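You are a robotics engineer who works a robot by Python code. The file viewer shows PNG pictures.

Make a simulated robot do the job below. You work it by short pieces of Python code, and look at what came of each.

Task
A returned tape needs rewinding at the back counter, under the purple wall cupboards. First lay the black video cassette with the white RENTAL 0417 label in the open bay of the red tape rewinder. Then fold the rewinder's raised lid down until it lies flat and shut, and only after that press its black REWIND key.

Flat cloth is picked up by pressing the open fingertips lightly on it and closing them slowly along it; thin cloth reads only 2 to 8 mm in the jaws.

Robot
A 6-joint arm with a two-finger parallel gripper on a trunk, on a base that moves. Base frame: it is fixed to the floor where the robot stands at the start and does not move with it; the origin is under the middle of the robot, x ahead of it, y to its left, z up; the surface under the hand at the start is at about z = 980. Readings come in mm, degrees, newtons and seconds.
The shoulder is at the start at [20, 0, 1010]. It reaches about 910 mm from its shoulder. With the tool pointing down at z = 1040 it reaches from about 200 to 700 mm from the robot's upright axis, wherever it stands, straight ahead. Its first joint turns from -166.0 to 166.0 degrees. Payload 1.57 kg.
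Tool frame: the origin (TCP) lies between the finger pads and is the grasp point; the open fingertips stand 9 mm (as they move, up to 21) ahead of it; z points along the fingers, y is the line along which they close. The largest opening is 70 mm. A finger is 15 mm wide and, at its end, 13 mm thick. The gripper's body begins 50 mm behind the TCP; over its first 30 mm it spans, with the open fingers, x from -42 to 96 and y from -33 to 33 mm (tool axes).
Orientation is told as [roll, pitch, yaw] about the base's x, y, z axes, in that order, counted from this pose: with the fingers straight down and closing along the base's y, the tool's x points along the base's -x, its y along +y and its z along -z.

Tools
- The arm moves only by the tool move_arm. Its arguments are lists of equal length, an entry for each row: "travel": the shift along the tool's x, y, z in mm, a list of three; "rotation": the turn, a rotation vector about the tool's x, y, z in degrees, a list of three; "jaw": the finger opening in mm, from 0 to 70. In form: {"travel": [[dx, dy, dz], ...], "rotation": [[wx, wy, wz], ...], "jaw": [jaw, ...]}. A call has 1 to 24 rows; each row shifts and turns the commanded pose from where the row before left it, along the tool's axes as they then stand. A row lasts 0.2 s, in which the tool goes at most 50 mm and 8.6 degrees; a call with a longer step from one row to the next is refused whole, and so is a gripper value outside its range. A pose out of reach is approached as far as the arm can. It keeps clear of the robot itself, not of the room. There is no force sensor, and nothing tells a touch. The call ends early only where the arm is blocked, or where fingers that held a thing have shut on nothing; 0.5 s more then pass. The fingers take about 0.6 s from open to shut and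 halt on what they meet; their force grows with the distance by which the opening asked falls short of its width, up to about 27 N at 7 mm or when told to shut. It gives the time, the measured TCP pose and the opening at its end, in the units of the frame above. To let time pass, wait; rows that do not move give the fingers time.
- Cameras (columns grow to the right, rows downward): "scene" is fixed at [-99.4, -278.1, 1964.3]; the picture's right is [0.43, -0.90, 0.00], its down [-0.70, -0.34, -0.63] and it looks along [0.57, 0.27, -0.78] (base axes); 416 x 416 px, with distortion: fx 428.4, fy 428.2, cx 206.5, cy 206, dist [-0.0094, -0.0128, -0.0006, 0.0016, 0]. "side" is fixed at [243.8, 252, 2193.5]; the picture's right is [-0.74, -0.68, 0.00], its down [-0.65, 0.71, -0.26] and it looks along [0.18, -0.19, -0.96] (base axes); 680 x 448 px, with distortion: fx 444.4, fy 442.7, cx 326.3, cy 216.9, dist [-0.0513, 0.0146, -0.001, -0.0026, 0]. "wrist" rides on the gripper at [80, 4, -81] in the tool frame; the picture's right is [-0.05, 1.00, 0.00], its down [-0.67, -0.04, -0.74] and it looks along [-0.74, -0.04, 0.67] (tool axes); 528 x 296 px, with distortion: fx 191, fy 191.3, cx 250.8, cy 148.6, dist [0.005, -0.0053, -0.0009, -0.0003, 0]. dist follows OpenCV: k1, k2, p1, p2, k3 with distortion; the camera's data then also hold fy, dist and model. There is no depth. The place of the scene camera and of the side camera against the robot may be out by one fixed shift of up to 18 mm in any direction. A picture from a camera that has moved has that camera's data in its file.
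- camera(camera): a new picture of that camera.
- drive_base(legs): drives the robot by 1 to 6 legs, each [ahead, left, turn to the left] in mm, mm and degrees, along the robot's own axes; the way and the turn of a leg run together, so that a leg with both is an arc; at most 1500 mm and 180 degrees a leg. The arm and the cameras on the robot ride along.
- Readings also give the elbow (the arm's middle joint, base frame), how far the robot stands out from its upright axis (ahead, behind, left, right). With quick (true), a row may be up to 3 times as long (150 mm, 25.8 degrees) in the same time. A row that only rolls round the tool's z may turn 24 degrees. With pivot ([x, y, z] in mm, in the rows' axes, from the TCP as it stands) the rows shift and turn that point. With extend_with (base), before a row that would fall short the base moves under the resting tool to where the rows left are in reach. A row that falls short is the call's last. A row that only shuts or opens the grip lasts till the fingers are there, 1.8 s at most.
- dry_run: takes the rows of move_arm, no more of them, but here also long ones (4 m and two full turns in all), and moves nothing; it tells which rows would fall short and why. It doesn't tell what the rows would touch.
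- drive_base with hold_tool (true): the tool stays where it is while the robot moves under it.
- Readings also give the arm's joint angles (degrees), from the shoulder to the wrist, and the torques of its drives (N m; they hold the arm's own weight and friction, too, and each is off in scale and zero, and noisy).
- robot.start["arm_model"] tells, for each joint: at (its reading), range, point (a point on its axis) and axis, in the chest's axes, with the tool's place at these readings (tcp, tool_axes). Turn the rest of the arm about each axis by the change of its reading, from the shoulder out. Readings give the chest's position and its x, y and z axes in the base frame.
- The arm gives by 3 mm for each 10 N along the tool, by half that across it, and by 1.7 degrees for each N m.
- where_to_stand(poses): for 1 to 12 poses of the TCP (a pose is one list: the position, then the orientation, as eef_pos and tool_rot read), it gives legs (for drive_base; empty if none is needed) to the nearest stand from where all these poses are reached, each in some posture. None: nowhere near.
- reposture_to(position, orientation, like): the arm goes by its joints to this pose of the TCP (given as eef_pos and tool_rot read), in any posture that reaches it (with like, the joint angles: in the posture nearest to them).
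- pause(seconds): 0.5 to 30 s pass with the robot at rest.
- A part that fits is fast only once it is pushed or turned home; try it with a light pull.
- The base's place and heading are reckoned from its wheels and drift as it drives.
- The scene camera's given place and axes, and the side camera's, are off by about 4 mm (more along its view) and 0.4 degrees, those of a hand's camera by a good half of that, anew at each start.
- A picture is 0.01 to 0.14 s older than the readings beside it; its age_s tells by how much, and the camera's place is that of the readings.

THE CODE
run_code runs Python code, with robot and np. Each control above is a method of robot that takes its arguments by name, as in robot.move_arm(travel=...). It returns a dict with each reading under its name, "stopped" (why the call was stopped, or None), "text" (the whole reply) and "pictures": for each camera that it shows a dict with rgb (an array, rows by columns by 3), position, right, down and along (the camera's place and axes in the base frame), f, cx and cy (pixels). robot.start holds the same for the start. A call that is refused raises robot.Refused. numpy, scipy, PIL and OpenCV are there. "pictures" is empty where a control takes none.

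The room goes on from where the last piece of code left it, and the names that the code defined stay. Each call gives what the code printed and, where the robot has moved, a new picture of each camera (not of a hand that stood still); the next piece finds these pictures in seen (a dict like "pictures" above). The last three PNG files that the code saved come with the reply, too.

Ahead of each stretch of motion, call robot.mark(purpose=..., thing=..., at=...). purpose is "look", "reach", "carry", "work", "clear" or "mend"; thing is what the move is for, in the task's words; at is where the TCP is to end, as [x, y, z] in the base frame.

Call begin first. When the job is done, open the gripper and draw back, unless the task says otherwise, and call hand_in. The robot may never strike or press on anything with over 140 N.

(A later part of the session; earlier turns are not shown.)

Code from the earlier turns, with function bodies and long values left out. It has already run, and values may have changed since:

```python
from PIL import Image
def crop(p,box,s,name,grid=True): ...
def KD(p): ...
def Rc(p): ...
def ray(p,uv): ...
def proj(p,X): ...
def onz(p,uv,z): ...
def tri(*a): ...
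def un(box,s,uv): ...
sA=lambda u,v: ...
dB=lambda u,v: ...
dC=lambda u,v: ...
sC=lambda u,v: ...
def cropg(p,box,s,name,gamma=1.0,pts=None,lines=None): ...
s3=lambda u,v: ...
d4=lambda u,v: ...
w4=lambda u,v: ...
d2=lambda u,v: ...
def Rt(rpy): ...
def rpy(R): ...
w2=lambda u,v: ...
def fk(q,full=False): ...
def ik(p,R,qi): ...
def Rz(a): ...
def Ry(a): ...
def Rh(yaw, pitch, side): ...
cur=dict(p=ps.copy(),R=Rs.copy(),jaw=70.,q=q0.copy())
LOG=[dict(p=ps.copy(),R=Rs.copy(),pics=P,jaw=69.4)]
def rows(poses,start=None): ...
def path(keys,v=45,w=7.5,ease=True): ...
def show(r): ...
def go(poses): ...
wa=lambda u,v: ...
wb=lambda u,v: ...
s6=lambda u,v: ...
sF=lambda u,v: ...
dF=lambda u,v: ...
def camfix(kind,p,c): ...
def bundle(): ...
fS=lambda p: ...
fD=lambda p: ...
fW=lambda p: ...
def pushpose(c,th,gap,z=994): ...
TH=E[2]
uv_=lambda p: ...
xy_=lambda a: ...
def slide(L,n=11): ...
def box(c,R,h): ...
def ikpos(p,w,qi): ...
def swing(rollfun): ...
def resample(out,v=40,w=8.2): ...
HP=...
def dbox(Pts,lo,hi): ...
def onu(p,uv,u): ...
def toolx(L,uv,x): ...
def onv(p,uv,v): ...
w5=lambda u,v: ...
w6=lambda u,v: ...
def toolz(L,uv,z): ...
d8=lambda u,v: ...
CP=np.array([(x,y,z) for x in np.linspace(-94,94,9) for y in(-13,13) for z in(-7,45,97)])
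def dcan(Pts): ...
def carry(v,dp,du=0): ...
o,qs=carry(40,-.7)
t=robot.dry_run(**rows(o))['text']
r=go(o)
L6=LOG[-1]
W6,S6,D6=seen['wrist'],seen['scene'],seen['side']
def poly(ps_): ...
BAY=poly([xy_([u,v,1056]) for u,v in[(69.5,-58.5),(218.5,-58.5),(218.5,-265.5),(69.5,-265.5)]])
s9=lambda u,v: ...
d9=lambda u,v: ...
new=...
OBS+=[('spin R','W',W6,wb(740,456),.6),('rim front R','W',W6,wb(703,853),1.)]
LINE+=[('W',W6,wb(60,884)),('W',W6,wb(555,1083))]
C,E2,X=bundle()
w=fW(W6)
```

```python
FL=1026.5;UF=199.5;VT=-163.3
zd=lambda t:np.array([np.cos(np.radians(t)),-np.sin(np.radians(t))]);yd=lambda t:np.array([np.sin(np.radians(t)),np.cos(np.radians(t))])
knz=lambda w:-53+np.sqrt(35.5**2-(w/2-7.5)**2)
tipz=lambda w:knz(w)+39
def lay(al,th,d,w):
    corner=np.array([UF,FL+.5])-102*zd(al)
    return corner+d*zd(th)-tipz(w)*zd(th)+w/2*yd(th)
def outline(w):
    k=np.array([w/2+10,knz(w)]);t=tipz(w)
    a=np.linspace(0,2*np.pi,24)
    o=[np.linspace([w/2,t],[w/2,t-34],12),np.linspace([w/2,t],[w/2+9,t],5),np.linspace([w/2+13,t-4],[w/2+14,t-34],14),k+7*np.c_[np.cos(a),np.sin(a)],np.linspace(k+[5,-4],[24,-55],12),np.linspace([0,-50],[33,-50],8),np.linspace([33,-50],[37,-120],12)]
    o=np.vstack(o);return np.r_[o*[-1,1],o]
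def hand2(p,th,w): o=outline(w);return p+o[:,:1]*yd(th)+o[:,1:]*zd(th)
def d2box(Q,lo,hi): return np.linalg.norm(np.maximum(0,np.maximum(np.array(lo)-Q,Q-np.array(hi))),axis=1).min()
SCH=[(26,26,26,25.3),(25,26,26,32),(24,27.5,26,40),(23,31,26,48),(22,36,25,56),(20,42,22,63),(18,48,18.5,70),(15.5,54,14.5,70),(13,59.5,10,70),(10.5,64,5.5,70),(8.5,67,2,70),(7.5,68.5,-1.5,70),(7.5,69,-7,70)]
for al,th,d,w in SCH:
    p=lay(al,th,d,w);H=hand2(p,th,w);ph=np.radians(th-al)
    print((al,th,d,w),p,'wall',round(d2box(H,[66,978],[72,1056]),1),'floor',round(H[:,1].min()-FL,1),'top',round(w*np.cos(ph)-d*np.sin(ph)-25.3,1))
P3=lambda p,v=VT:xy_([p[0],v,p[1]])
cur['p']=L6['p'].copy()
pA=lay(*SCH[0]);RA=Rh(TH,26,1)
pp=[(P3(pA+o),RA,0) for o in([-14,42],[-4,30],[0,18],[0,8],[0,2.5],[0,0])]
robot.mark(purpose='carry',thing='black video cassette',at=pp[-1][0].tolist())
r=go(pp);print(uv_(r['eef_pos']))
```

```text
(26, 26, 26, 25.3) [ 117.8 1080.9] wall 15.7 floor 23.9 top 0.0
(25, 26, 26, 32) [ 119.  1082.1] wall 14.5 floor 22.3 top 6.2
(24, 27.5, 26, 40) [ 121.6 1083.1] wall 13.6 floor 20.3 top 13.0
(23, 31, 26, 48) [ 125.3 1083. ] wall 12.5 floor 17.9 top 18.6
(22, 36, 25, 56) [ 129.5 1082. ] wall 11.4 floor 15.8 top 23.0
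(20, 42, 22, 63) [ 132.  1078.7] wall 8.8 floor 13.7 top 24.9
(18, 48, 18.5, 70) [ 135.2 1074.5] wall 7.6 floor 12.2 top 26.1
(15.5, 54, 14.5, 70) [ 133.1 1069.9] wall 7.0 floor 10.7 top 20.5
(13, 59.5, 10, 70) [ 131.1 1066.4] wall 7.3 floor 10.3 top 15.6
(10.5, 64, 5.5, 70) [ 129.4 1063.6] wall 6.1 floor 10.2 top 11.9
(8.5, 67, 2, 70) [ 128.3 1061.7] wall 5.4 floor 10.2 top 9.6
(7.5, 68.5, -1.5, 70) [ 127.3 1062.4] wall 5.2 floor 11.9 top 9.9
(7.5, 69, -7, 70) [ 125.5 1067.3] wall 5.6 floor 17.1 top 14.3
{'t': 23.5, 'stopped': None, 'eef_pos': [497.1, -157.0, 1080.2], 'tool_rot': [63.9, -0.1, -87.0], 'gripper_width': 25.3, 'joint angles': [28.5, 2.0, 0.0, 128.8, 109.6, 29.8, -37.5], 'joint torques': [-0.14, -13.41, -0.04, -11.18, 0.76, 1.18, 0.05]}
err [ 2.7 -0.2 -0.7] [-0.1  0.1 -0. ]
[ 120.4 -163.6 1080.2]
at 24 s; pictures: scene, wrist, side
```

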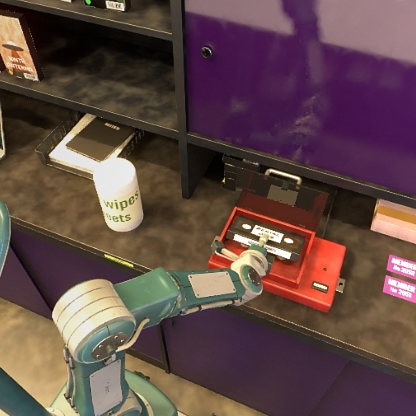

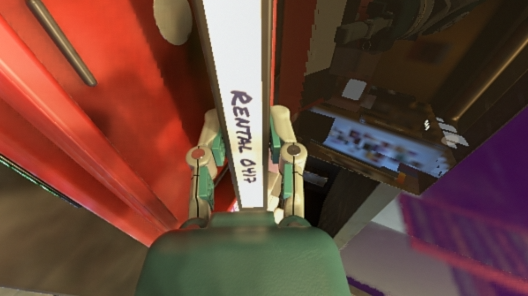

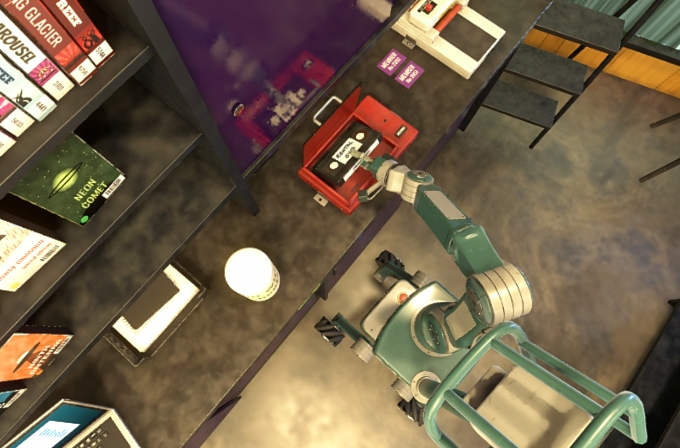

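```python
LOG[-1]['pics']=dict(seen);L7=LOG[-1];W7=seen['wrist'];w=fW(W7)
x,e=tri((fW(W6),wb(293,185)),(w,(91,83)));print('rib end',uv_(x),e)
print('spindle edge',uv_(onz(w,(176,45),1027)),uv_(onz(fW(W6),wb(590,99),1027)))
BAY=poly([xy_([u,v,1056]) for u,v in[(72,-57),(220,-57),(220,-267),(72,-267)]])+poly([xy_([u,v,FL]) for u,v in[(72,-57),(220,-57),(220,-267),(72,-267)]])
circ=poly([X['spin L']+11*np.array([np.cos(a),np.sin(a),0]) for a in np.linspace(0,2*np.pi,16,endpoint=False)])
cb=box(L7['p']+L7['R']@np.array([1.5,0,46]),L7['R'],np.array([93,12.6,51]))
cropg(w,(0,0,330,260),4,'a.png',0.7,lines=BAY+circ+cb)
cropg(fD(seen['side']),(290,90,430,220),8,'b.png',0.7,lines=cb)
```

```text
rib end [  93.7 -125.3 1020.5] [0.1, 0.1]
spindle edge [ 142.6 -126.  1027. ] [ 144.1 -127.6 1027. ]
at 24 s; pictures: a.png, b.png
```

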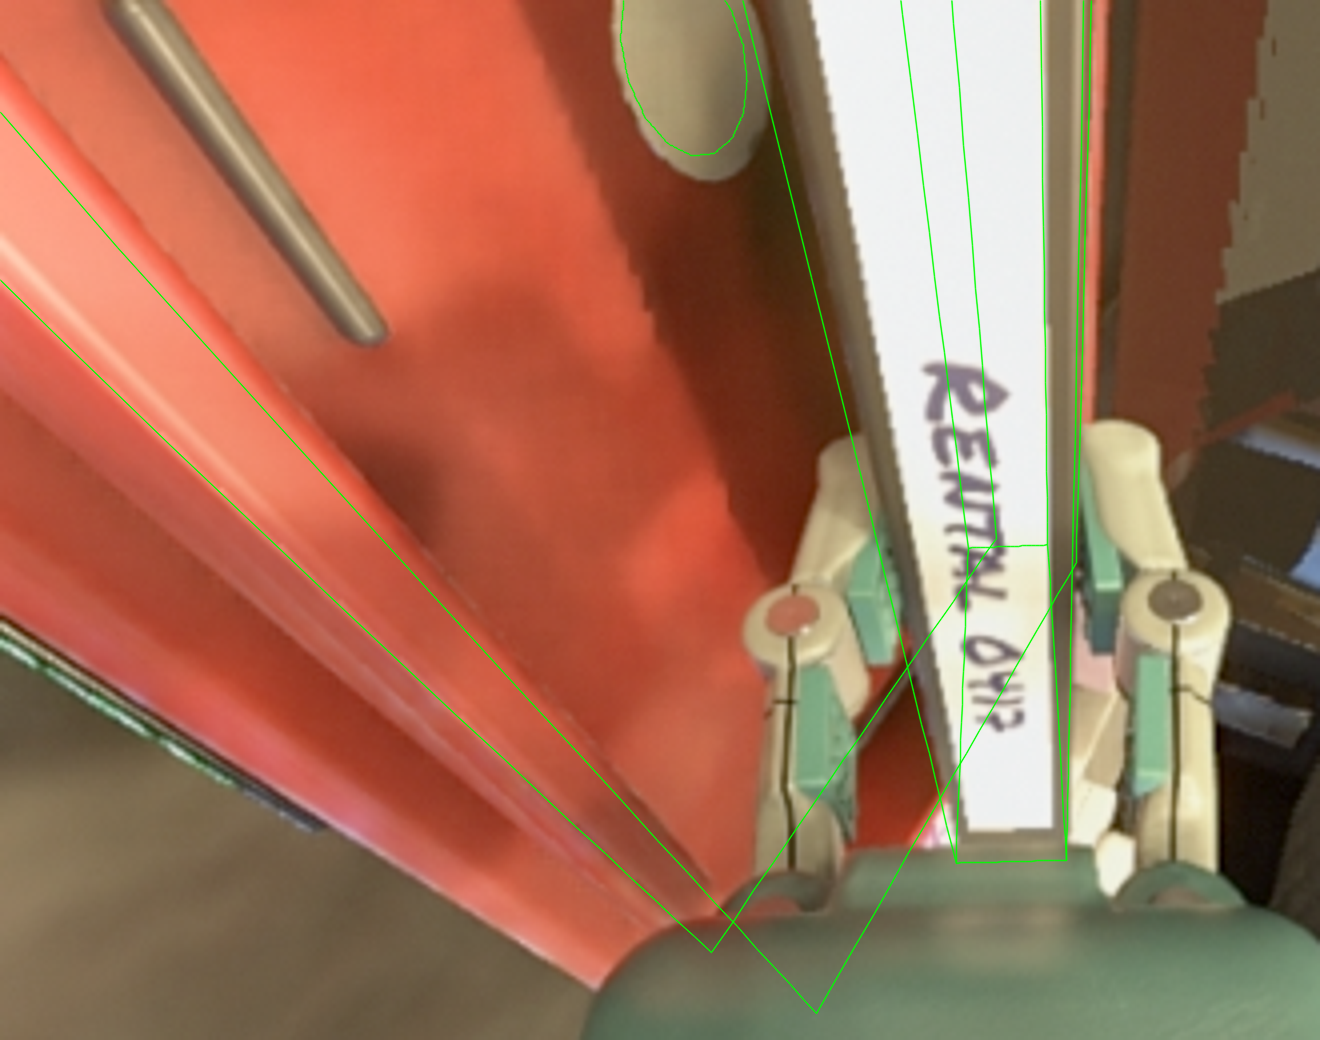

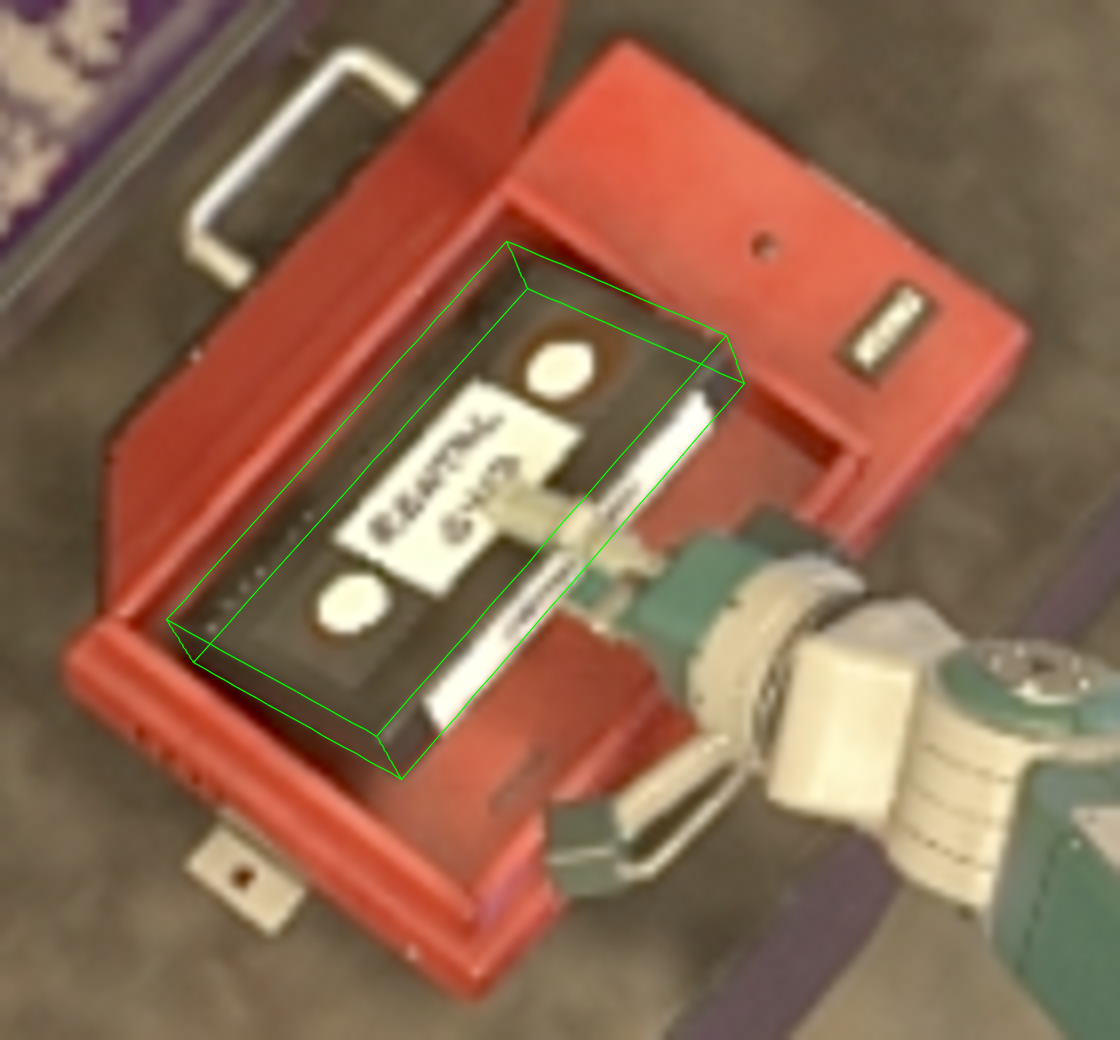

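```python
pp=[(P3(lay(al,th,d,w)+[0,-2]),Rh(TH,th,1),w) for al,th,d,w in SCH[1:]]
t=robot.dry_run(**rows(pp))['text'];print(t);assert t.startswith('every')
robot.mark(purpose='carry',thing='black video cassette',at=pp[-1][0].tolist())
r=go(pp);print(uv_(r['eef_pos']))
```

```text
every row is in reach
{'t': 26.2, 'stopped': None, 'eef_pos': [503.6, -156.3, 1066.4], 'tool_rot': [21.1, -0.2, -87.2], 'gripper_width': 69.4, 'joint angles': [21.0, 10.3, 0.0, 104.1, 11.3, 46.6, 59.8], 'joint torques': [-0.04, -15.26, -0.05, -10.57, 0.25, -0.37, 0.05]}
err [1.4 0.1 1.1] [-0.2 -0.1 -0.2]
[ 126.9 -163.2 1066.4]
at 26 s; pictures: scene, wrist, side
```

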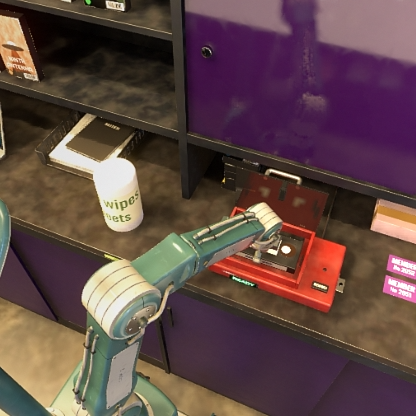

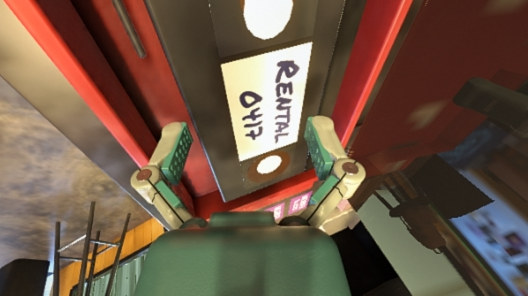

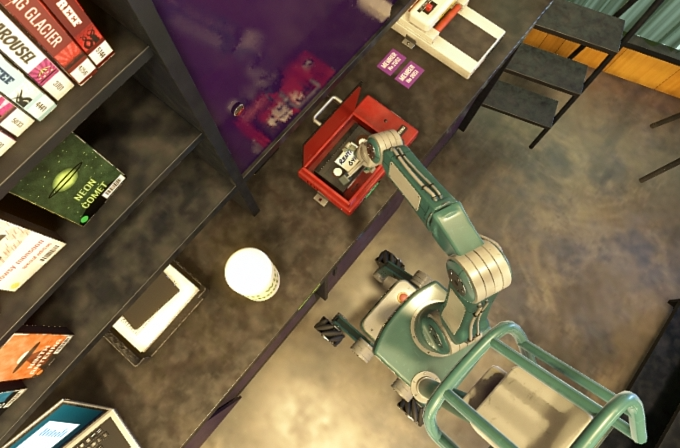

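```python
LOG[-1]['pics']=dict(seen);L8=LOG[-1];W8=seen['wrist'];w=fW(W8)
for z in (1048,1051,1054):
    a=[uv_(onz(w,uv,z)) for uv in[(221,64),(312.5,41.5),(296,142),(239.5,160.5)]]
    print(z,a,[round(np.linalg.norm(a[i]-a[i-1]),1) for i in range(4)],uv_(onz(w,(269.5,165),z)))
HU,HZ=226,1058
LID=poly([xy_([u,v,z]) for u,v,z in[(HU,-51,HZ),(HU,-273,HZ),(213.5,-273,1223),(213.5,-51,1223)]])+[(xy_([240,-125,1215]),xy_([240,-200,1215]))]
cropg(fW(W6),(260,0,528,296),4,'a.png',0.5,lines=LID)
cropg(fW(W7),(260,0,528,296),4,'b.png',0.5,lines=LID)
cropg(w,(260,0,528,296),4,'c.png',0.5,lines=LID)
```

```text
1048 [array([ 124.9, -128.3, 1048. ]), array([ 175.7, -127.3, 1048. ]), array([ 176.9, -205.6, 1048. ]), array([ 126.5, -204.9, 1048. ])] [np.float64(76.6), np.float64(50.8), np.float64(78.3), np.float64(50.4)] [ 152.8 -225.1 1048. ]
1051 [array([ 124.3, -126.9, 1051. ]), array([ 173.4, -126. , 1051. ]), array([ 174.6, -201.7, 1051. ]), array([ 125.9, -201.1, 1051. ])] [np.float64(74.1), np.float64(49.1), np.float64(75.8), np.float64(48.7)] [ 151.3 -220.6 1051. ]
1054 [array([ 123.8, -125.6, 1054. ]), array([ 171.2, -124.6, 1054. ]), array([ 172.3, -197.8, 1054. ]), array([ 125.2, -197.2, 1054. ])] [np.float64(71.6), np.float64(47.4), np.float64(73.2), np.float64(47.1)] [ 149.8 -216.  1054. ]
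at 26 s; pictures: a.png, b.png, c.png
```

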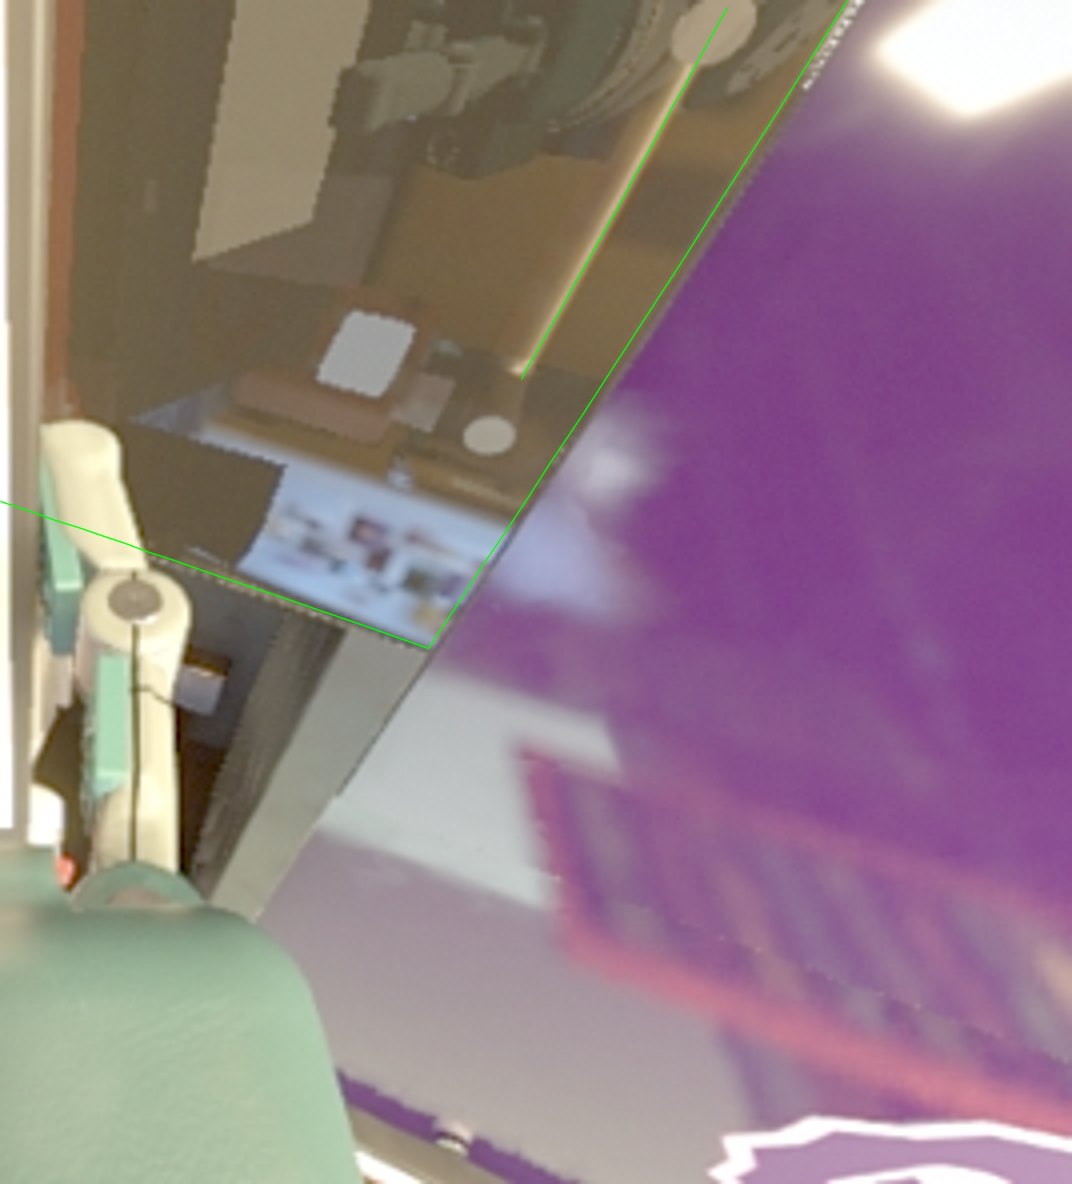

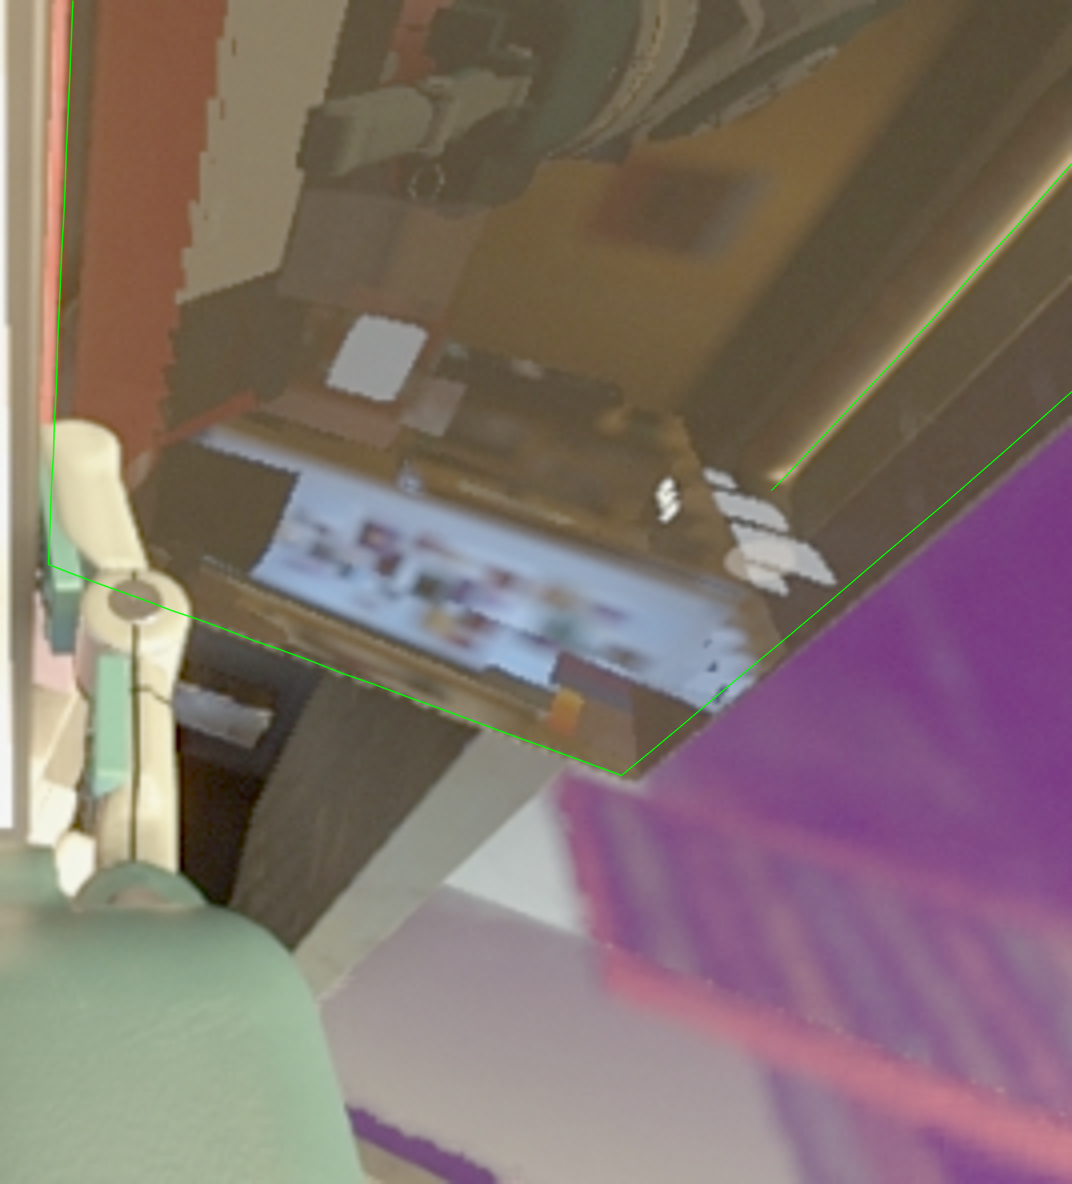

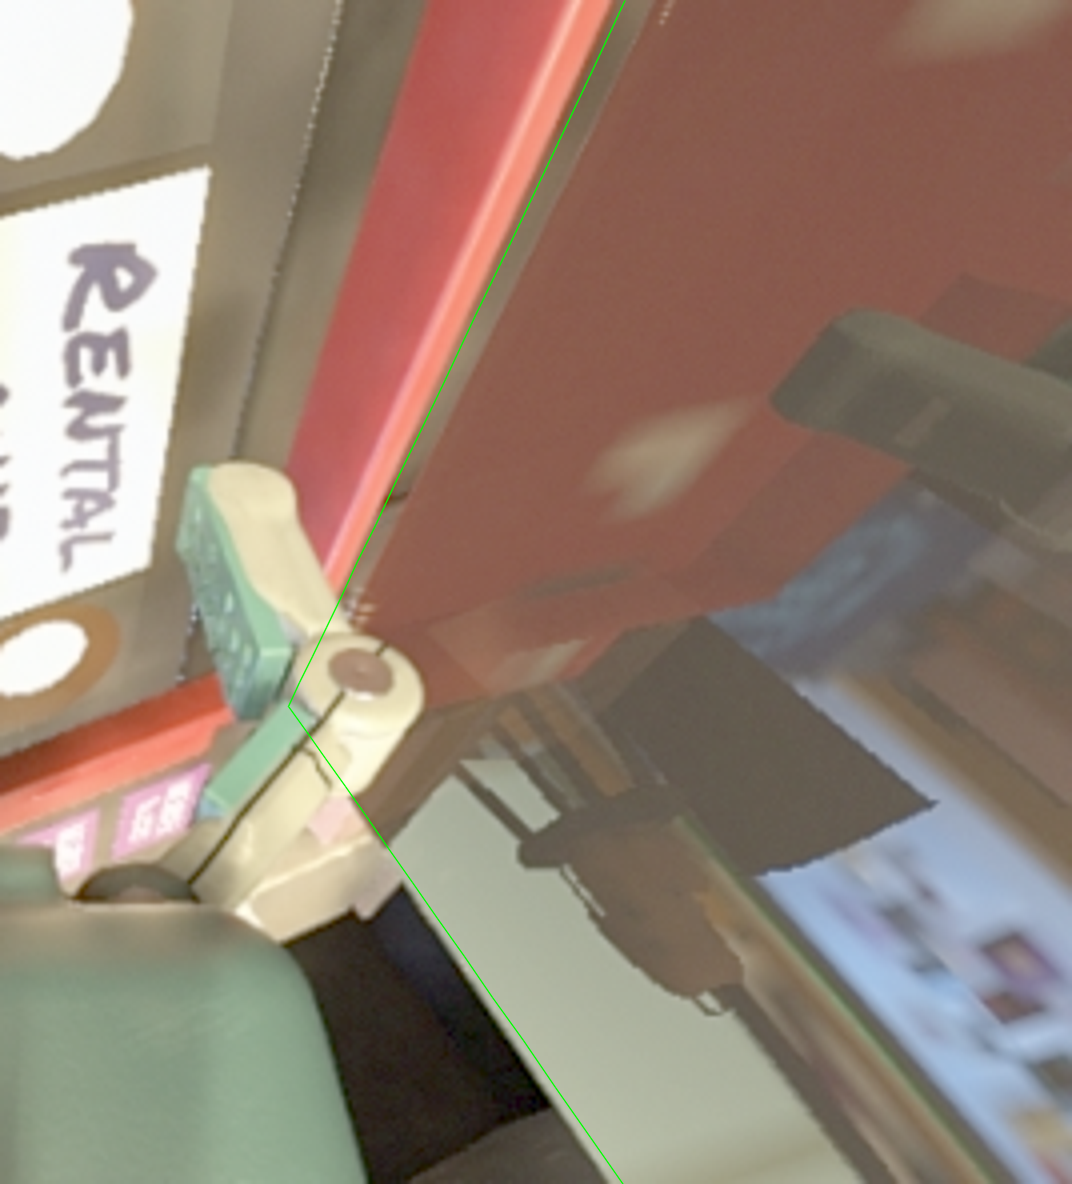

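```python
HG=np.array([226.,1058]);VL=-237
rad=lambda b:np.array([-np.cos(np.radians(b)),np.sin(np.radians(b))]);nrm=lambda b:np.array([np.sin(np.radians(b)),np.cos(np.radians(b))])
def from_tip(t,th,w): return np.array(t,float)-tipz(w)*zd(th)-w/2*yd(th)
def dlid(H,b): 
    Q=np.c_[(H-HG)@rad(b),(H-HG)@nrm(b)];return d2box(Q,[0,-1],[167,4])
cur['p']=cur['p']+np.array([2.5,1,0])
pH=from_tip([234,1203],68,38);print(pH)
R68=Rh(TH,68,1)
pp=path([(P3([123,1090],-163),Rh(TH,69,1),70),(P3([138,1170],-195),R68,52),(P3([172,1247],-230),R68,38),(P3([202,1251],VL),R68,38),(P3(pH,VL),R68,38)],v=24)
prev=(cur['p'],70)
for a,B,w in pp:
    cl=[]
    for s in(.33,.66,1):
        k=uv_(prev[0]+(a-prev[0])*s);H=hand2(k[[0,2]],68,max(w,prev[1]));cl.append((dlid(H,85.7),258-H[:,0].max(),d2box(H,[66,978],[73,1056])))
    print(uv_(a),round(w),np.min(cl,0));prev=(a,w)
t=robot.dry_run(**rows(pp))['text'];print(t)
```

```text
[ 209. 1214.]
[ 124.7 -162.5 1077.6] 70 [49.8 84.9  6.7]
[ 123.3 -164.2 1099.4] 68 [51.2 87.6 10.7]
[ 125.9 -170.9 1120.6] 63 [47.7 86.5 29.3]
[ 130.4 -180.8 1141.4] 59 [43.1 83.2 49.8]
[ 135.8 -191.2 1161.7] 54 [37.9 79.3 70.9]
[ 141.3 -200.2 1182.7] 50 [32.5 75.3 92.4]
[ 147.8 -209.8 1206.5] 46 [ 25.8  70.2 115.4]
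[ 156.  -219.2 1228.6] 43 [ 18.4  63.2 140.1]
[ 166.6 -227.3 1243.8] 39 [ 16.5  53.9 162.6]
[ 185.  -233.7 1249.4] 38 [ 14.6  36.9 179.6]
[ 203.5 -237.1 1250.2] 38 [ 13.9  19.  192. ]
[ 208.4 -237.2 1229.4] 38 [ 12.3  14.1 184.5]
[ 209. -237. 1214.] 38 [  7.3  13.4 173. ]
every row is in reach
at 26 s; pictures: scene, wrist, side
```

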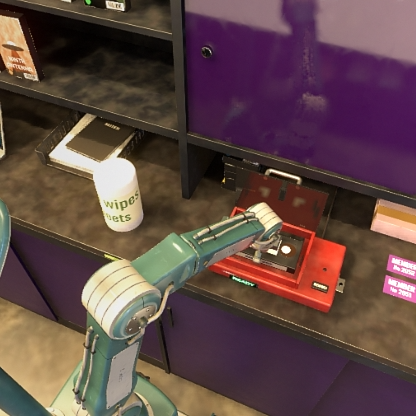

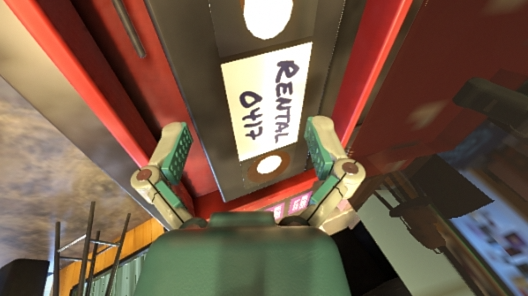

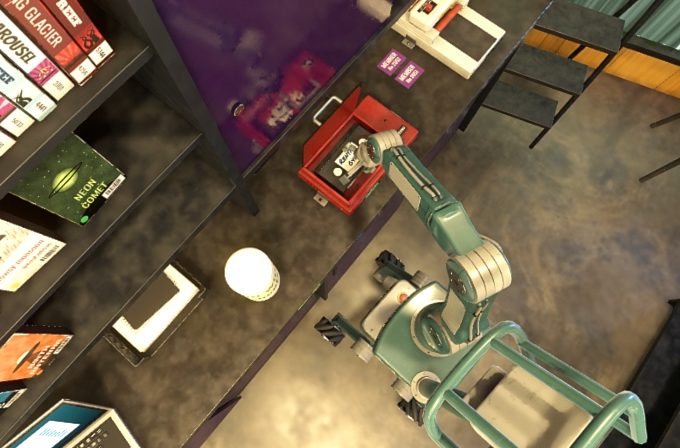

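```python
robot.mark(purpose='reach',thing="rewinder's raised lid",at=pp[-1][0].tolist())
r=go(pp);print(uv_(r['eef_pos']))
```

```text
{'t': 29.2, 'stopped': None, 'eef_pos': [589.1, -226.1, 1214.9], 'tool_rot': [22.0, -0.2, -87.1], 'gripper_width': 39.2, 'joint angles': [24.8, 26.3, 0.0, 57.6, 10.2, 76.5, 61.6], 'joint torques': [-0.01, -21.16, -0.02, -10.88, 0.32, -0.4, 0.04]}
err [-0.4 -0.5  0.9] [-0.2 -0.  -0.1]
[ 208.6 -237.5 1214.9]
at 29 s; pictures: scene, wrist, side
```

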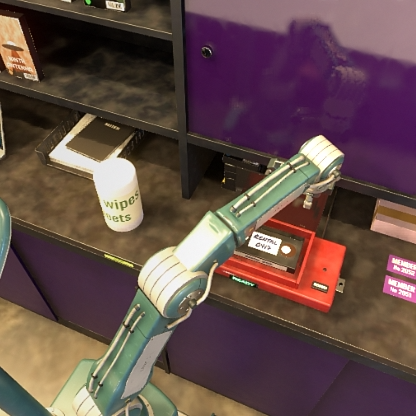

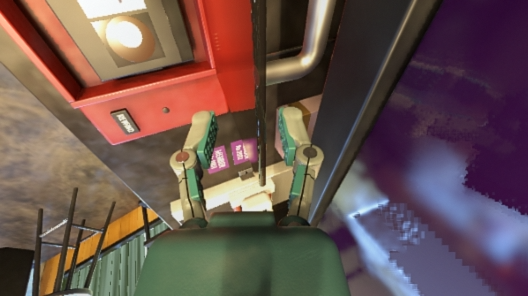

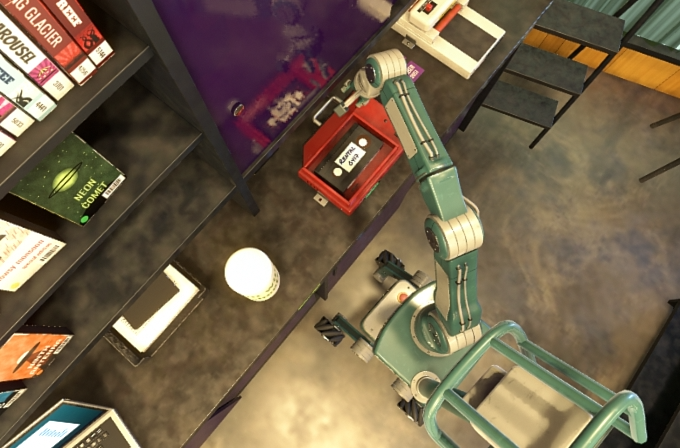

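```python
LOG[-1]['pics']=dict(seen);W9=seen['wrist']
print('lid top',[uv_(onz(fW(W9),uv,1224)) for uv in[(256,0),(266,0),(259,186),(266,186)]])
def lidpose(b,th,w,rt=145,dn=0):
    n=3+dn+(166-rt)*max(0,np.tan(np.radians(b-th)))
    return (P3(from_tip(HG+rt*rad(b)+n*nrm(b),th,w),VL),Rh(TH,th,1),w)
pp=[lidpose(b,th,38) for b,th in[(86,68),(82,68),(77,67.5),(71,67),(65,66),(59,64.5),(53,63),(48,61.5)]]
print([uv_(a) for a,_,_ in pp])
robot.mark(purpose='work',thing="rewinder's raised lid",at=pp[-1][0].tolist())
r=go(pp);print(uv_(r['eef_pos']))
```

```text
lid top [array([ 214.2, -173.8, 1224. ]), array([ 217.3, -174.2, 1224. ]), array([ 212.8, -276.3, 1224. ]), array([ 218.2, -280. , 1224. ])]
[array([ 200.7, -237. , 1214.4]), array([ 189. , -237. , 1213.8]), array([ 174.7, -237. , 1211.6]), array([ 157.9, -237. , 1207.2]), array([ 142.1, -237. , 1200.8]), array([ 128.3, -237. , 1193.3]), array([ 115.3, -237. , 1184.4]), array([ 105.2, -237. , 1175.9])]
{'t': 31.3, 'stopped': None, 'eef_pos': [486.3, -231.6, 1177.7], 'tool_rot': [28.2, -0.2, -87.1], 'gripper_width': 39.2, 'joint angles': [32.2, 7.2, 0.0, 91.7, 18.6, 58.5, 48.3], 'joint torques': [0.29, -14.46, -0.08, -11.46, 0.44, -0.49, 0.06]}
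err [ 0.5 -0.5  1.8] [-0.2  0.3 -0.1]
[ 105.7 -237.5 1177.7]
at 31 s; pictures: scene, wrist, side
```

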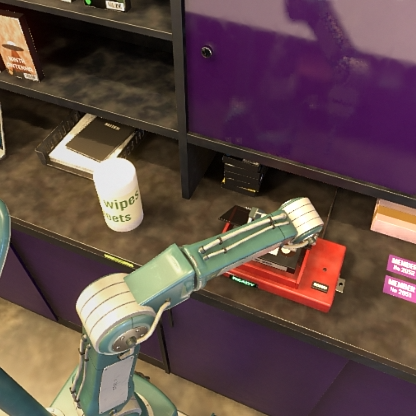

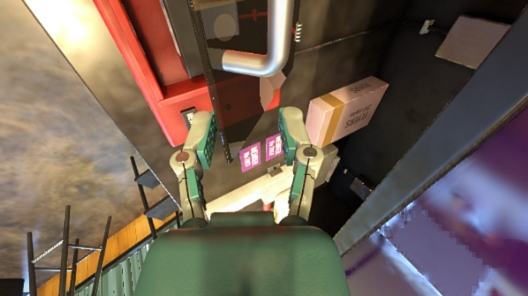

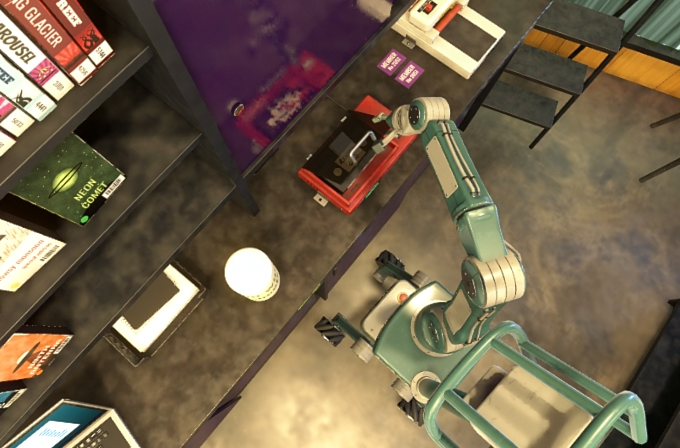

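```python
LOG[-1]['pics']=dict(seen);L10=LOG[-1];W10=seen['wrist']
cropg(W10,(160,0,340,200),6,'a.png',0.6)
cropg(seen['side'],(290,90,430,220),8,'b.png',0.6)
for nm,w_,L,uv in [('now',W10,L10,(229,162)),('before',W9,LOG[-2],(262.5,186))]:
    a=onv(fW(w_),uv,-275);d=a[[0,2]]-HG
    print(nm,a,np.hypot(*d),np.degrees(np.arctan2(d[1],-d[0])),L['R'].T@(xy_(a)-L['p']))
```

```text
now [  99.4 -275.  1158.4] 161.59077756123332 38.42109435042055 [-37.4 -14.6  14.2]
before [ 214.7 -275.  1225.7] 168.06154419038094 86.14798908942885 [-37.6   9.7  -7.6]
at 31 s; pictures: a.png, b.png
```

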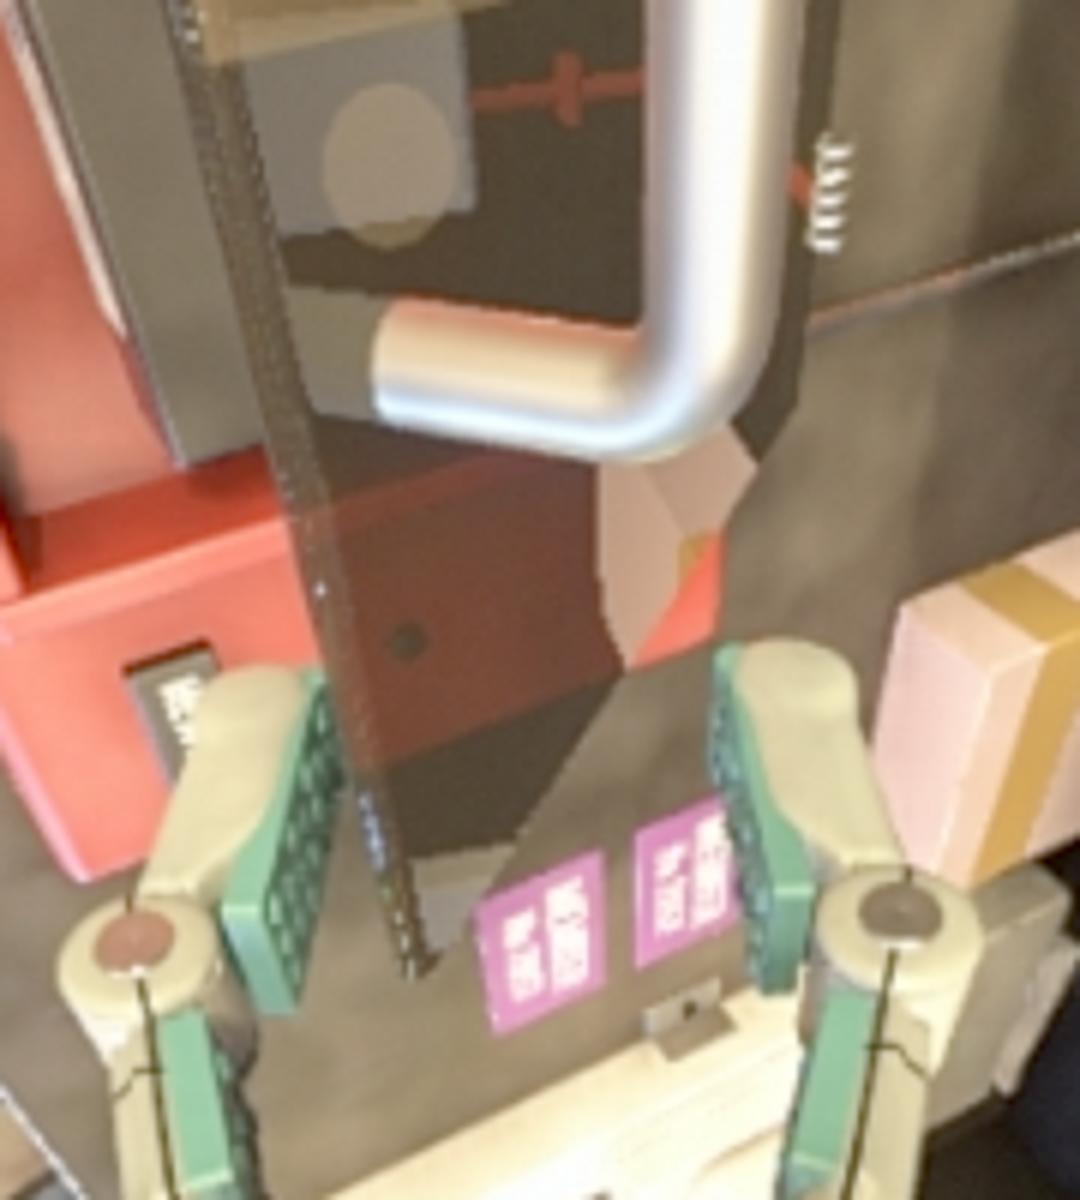

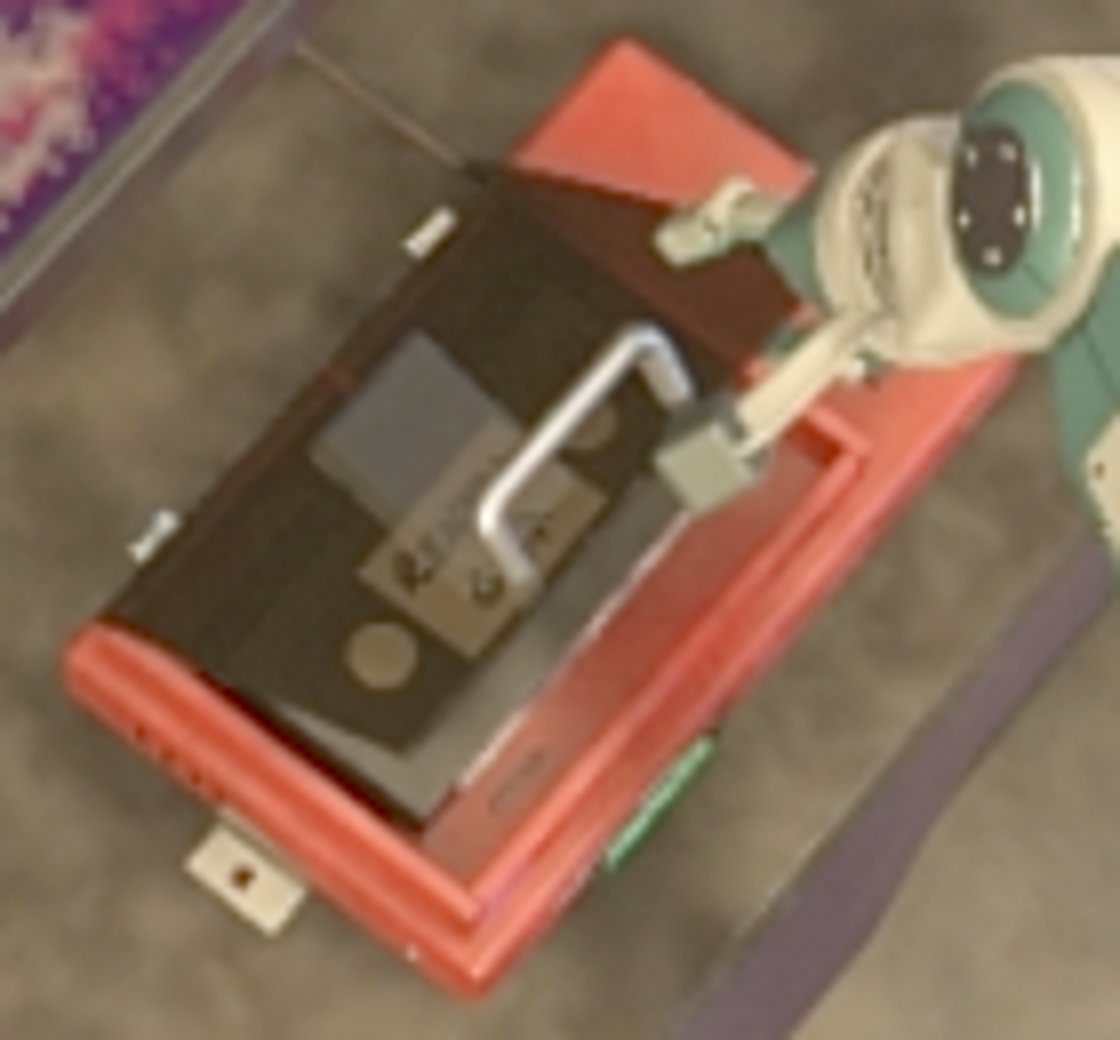

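```python
r1=robot.camera(camera='wrist');W11=r1['pictures']['wrist'];print(r1.get('t'))
D11=robot.camera(camera='side')['pictures']['side'];S11=robot.camera(camera='scene')['pictures']['scene']
a=np.hstack([np.asarray(p['rgb'])[90:180,185:245] for p in(W9,W10,W11)])
Image.fromarray(((a/255.)**.6*255).astype(np.uint8)).resize((180*8,90*8),Image.BICUBIC).save('a.png')
cropg(D11,(290,90,430,220),8,'b.png',0.6)
cropg(S11,(205,185,335,295),9,'c.png',0.6)
```

```text
None
at 31 s; pictures: a.png, b.png, c.png
```

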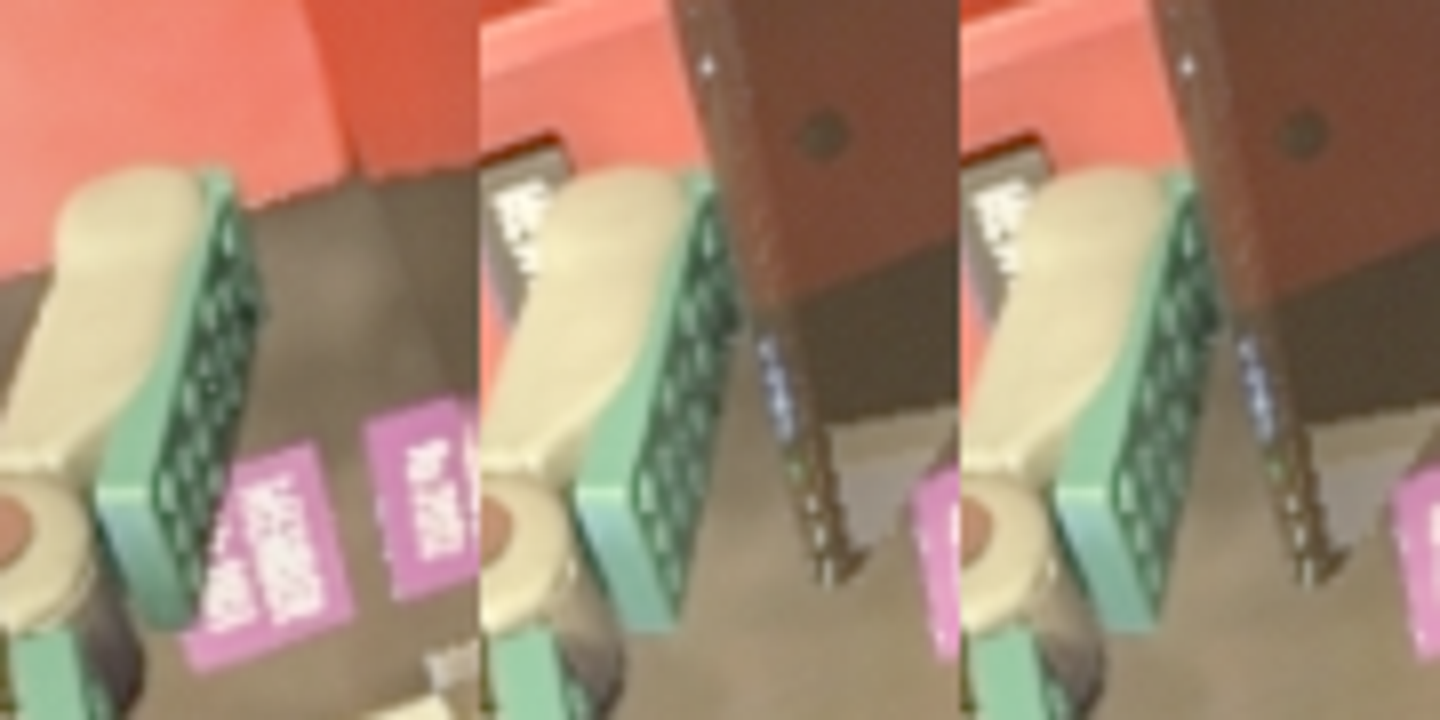

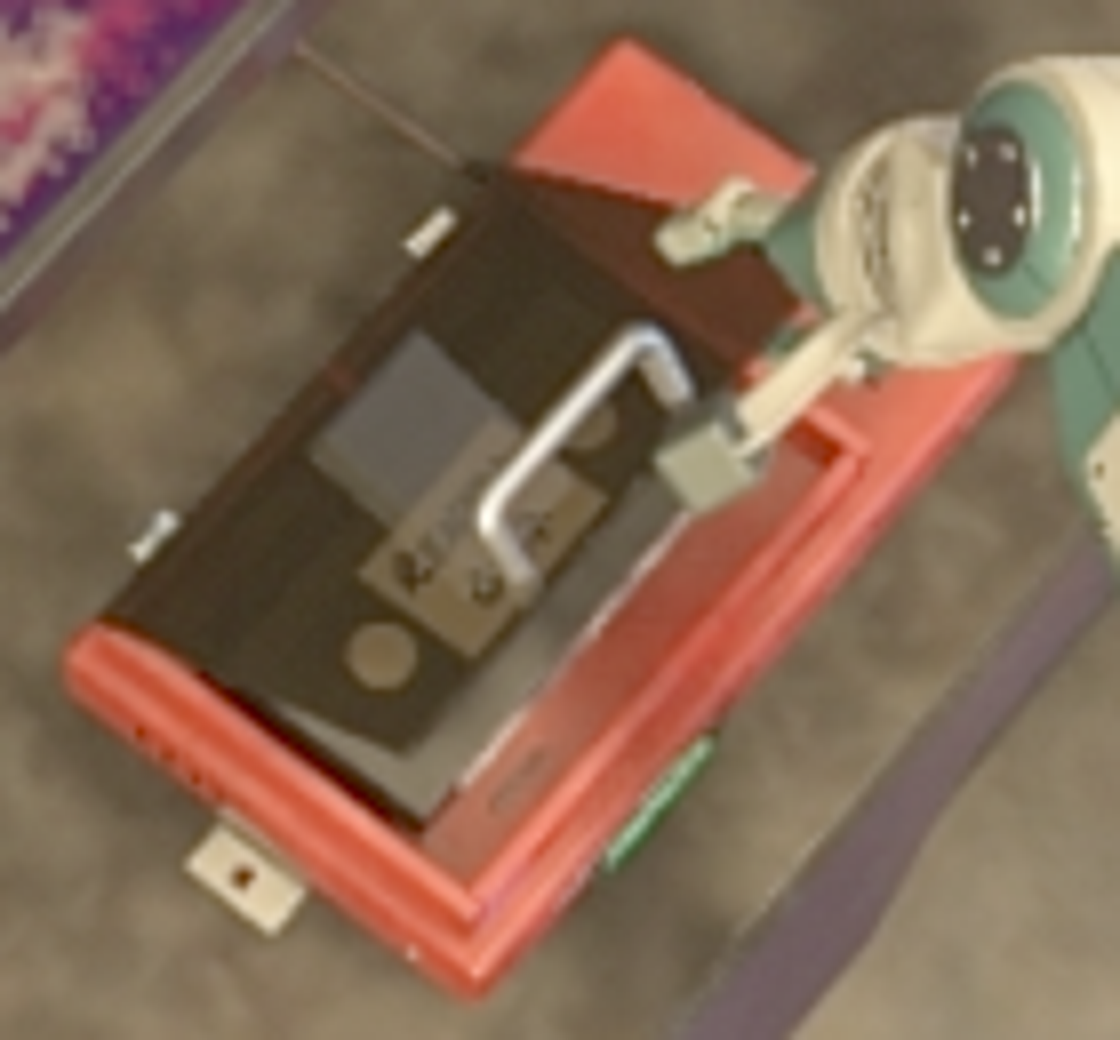

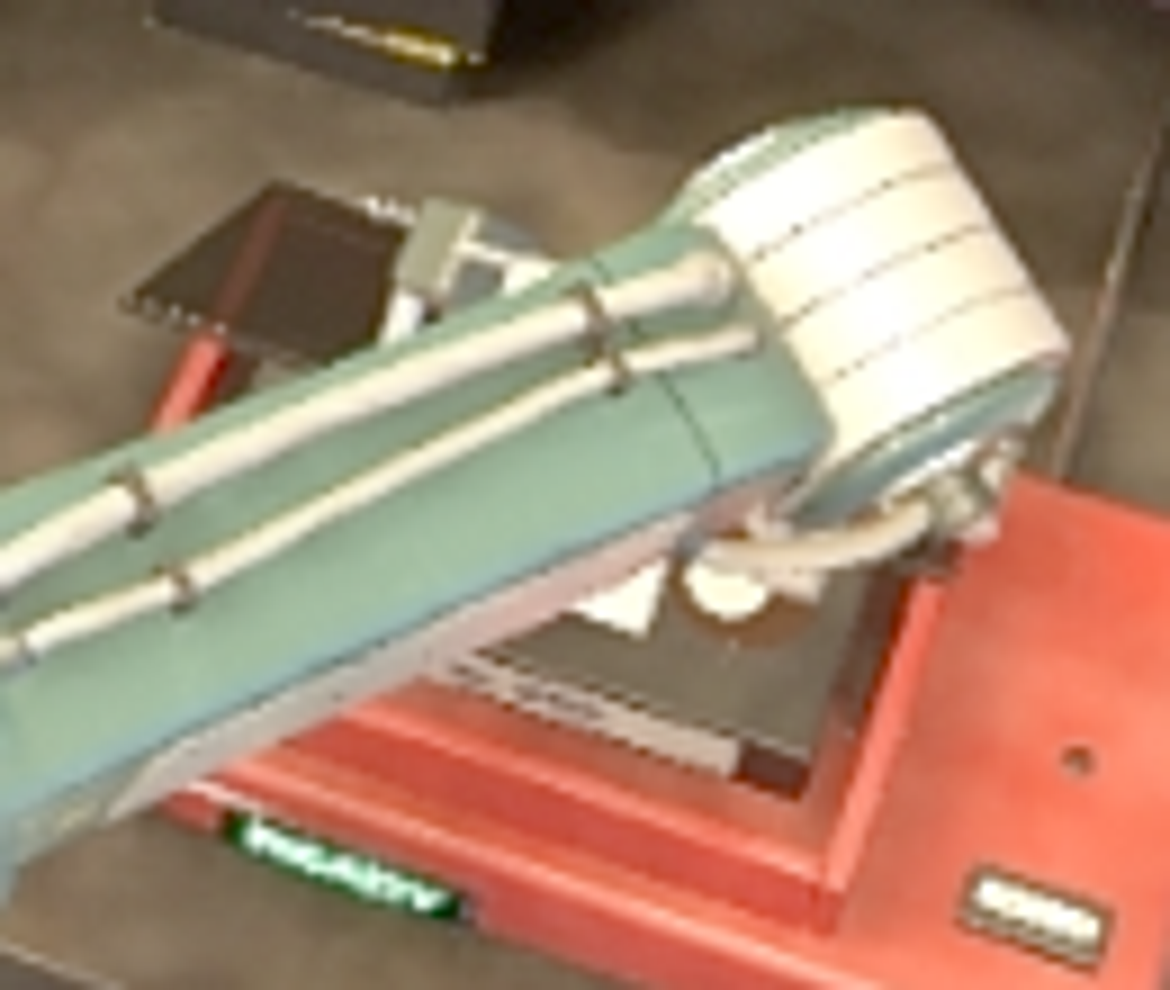

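```python
HC2=np.array([232.,1060]);RL=165.3
def low(ph,th,d,w=39.2): return HC2+RL*rad(ph)+(d-tipz(w))*zd(th)+w/2*yd(th)
SC2=[(34.6,59.5,6),(32.5,55.5,9),(28.5,51.5,10),(23.5,47.5,10),(18.5,44.5,10),(13.5,42.5,10),(9,42,9),(5.5,42,7),(3,43,4.5),(1.3,44.5,2),(.5,46.5,-1),(.5,49,-6)]
cur['p']=L10['p'].copy()
for ph,th,d in SC2:
    p=low(ph,th,d);H=hand2(p,th,39.2);print(p,round(d2box(H,[66,978],[73,1056]),1),round(d2box(H,[55,978],[73,1025]),1))
pp=[(P3(low(*s),VL-.5),Rh(TH,s[1],1),38) for s in SC2]
t=robot.dry_run(**rows(pp))['text'];assert t.startswith('every'),t
robot.mark(purpose='work',thing="rewinder's raised lid",at=pp[-1][0].tolist())
r=go(pp);print(uv_(r['eef_pos']))
```

```text
[ 106.  1175.3] 90.0 120.5
[ 102.9 1168.5] 82.1 112.6
[  96.2 1158.4] 70.5 101.3
[  88.5 1146.1] 56.7 87.7
[  82.3 1133. ] 43.0 74.0
[  77.6 1119.4] 29.0 60.0
[  74.1 1107.4] 17.0 47.9
[  71.4 1098.7] 8.5 39.2
[  69.4 1093.1] 3.6 33.8
[  68.1 1089.9] 3.0 30.9
[  66.9 1089.7] 4.5 31.0
[  64.9 1093.5] 9.7 35.1
{'t': 34.1, 'stopped': None, 'eef_pos': [444.0, -232.0, 1091.7], 'tool_rot': [41.0, -0.1, -87.1], 'gripper_width': 39.2, 'joint angles': [38.8, 1.6, 0.0, 116.1, 44.7, 38.3, 18.1], 'joint torques': [-0.18, -12.7, 0.05, -10.9, 0.64, -0.38, 0.03]}
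err [-1.5  1.7 -1.8] [-0.1 -0.  -0.1]
[  63.4 -235.7 1091.7]
at 34 s; pictures: scene, wrist, side
```

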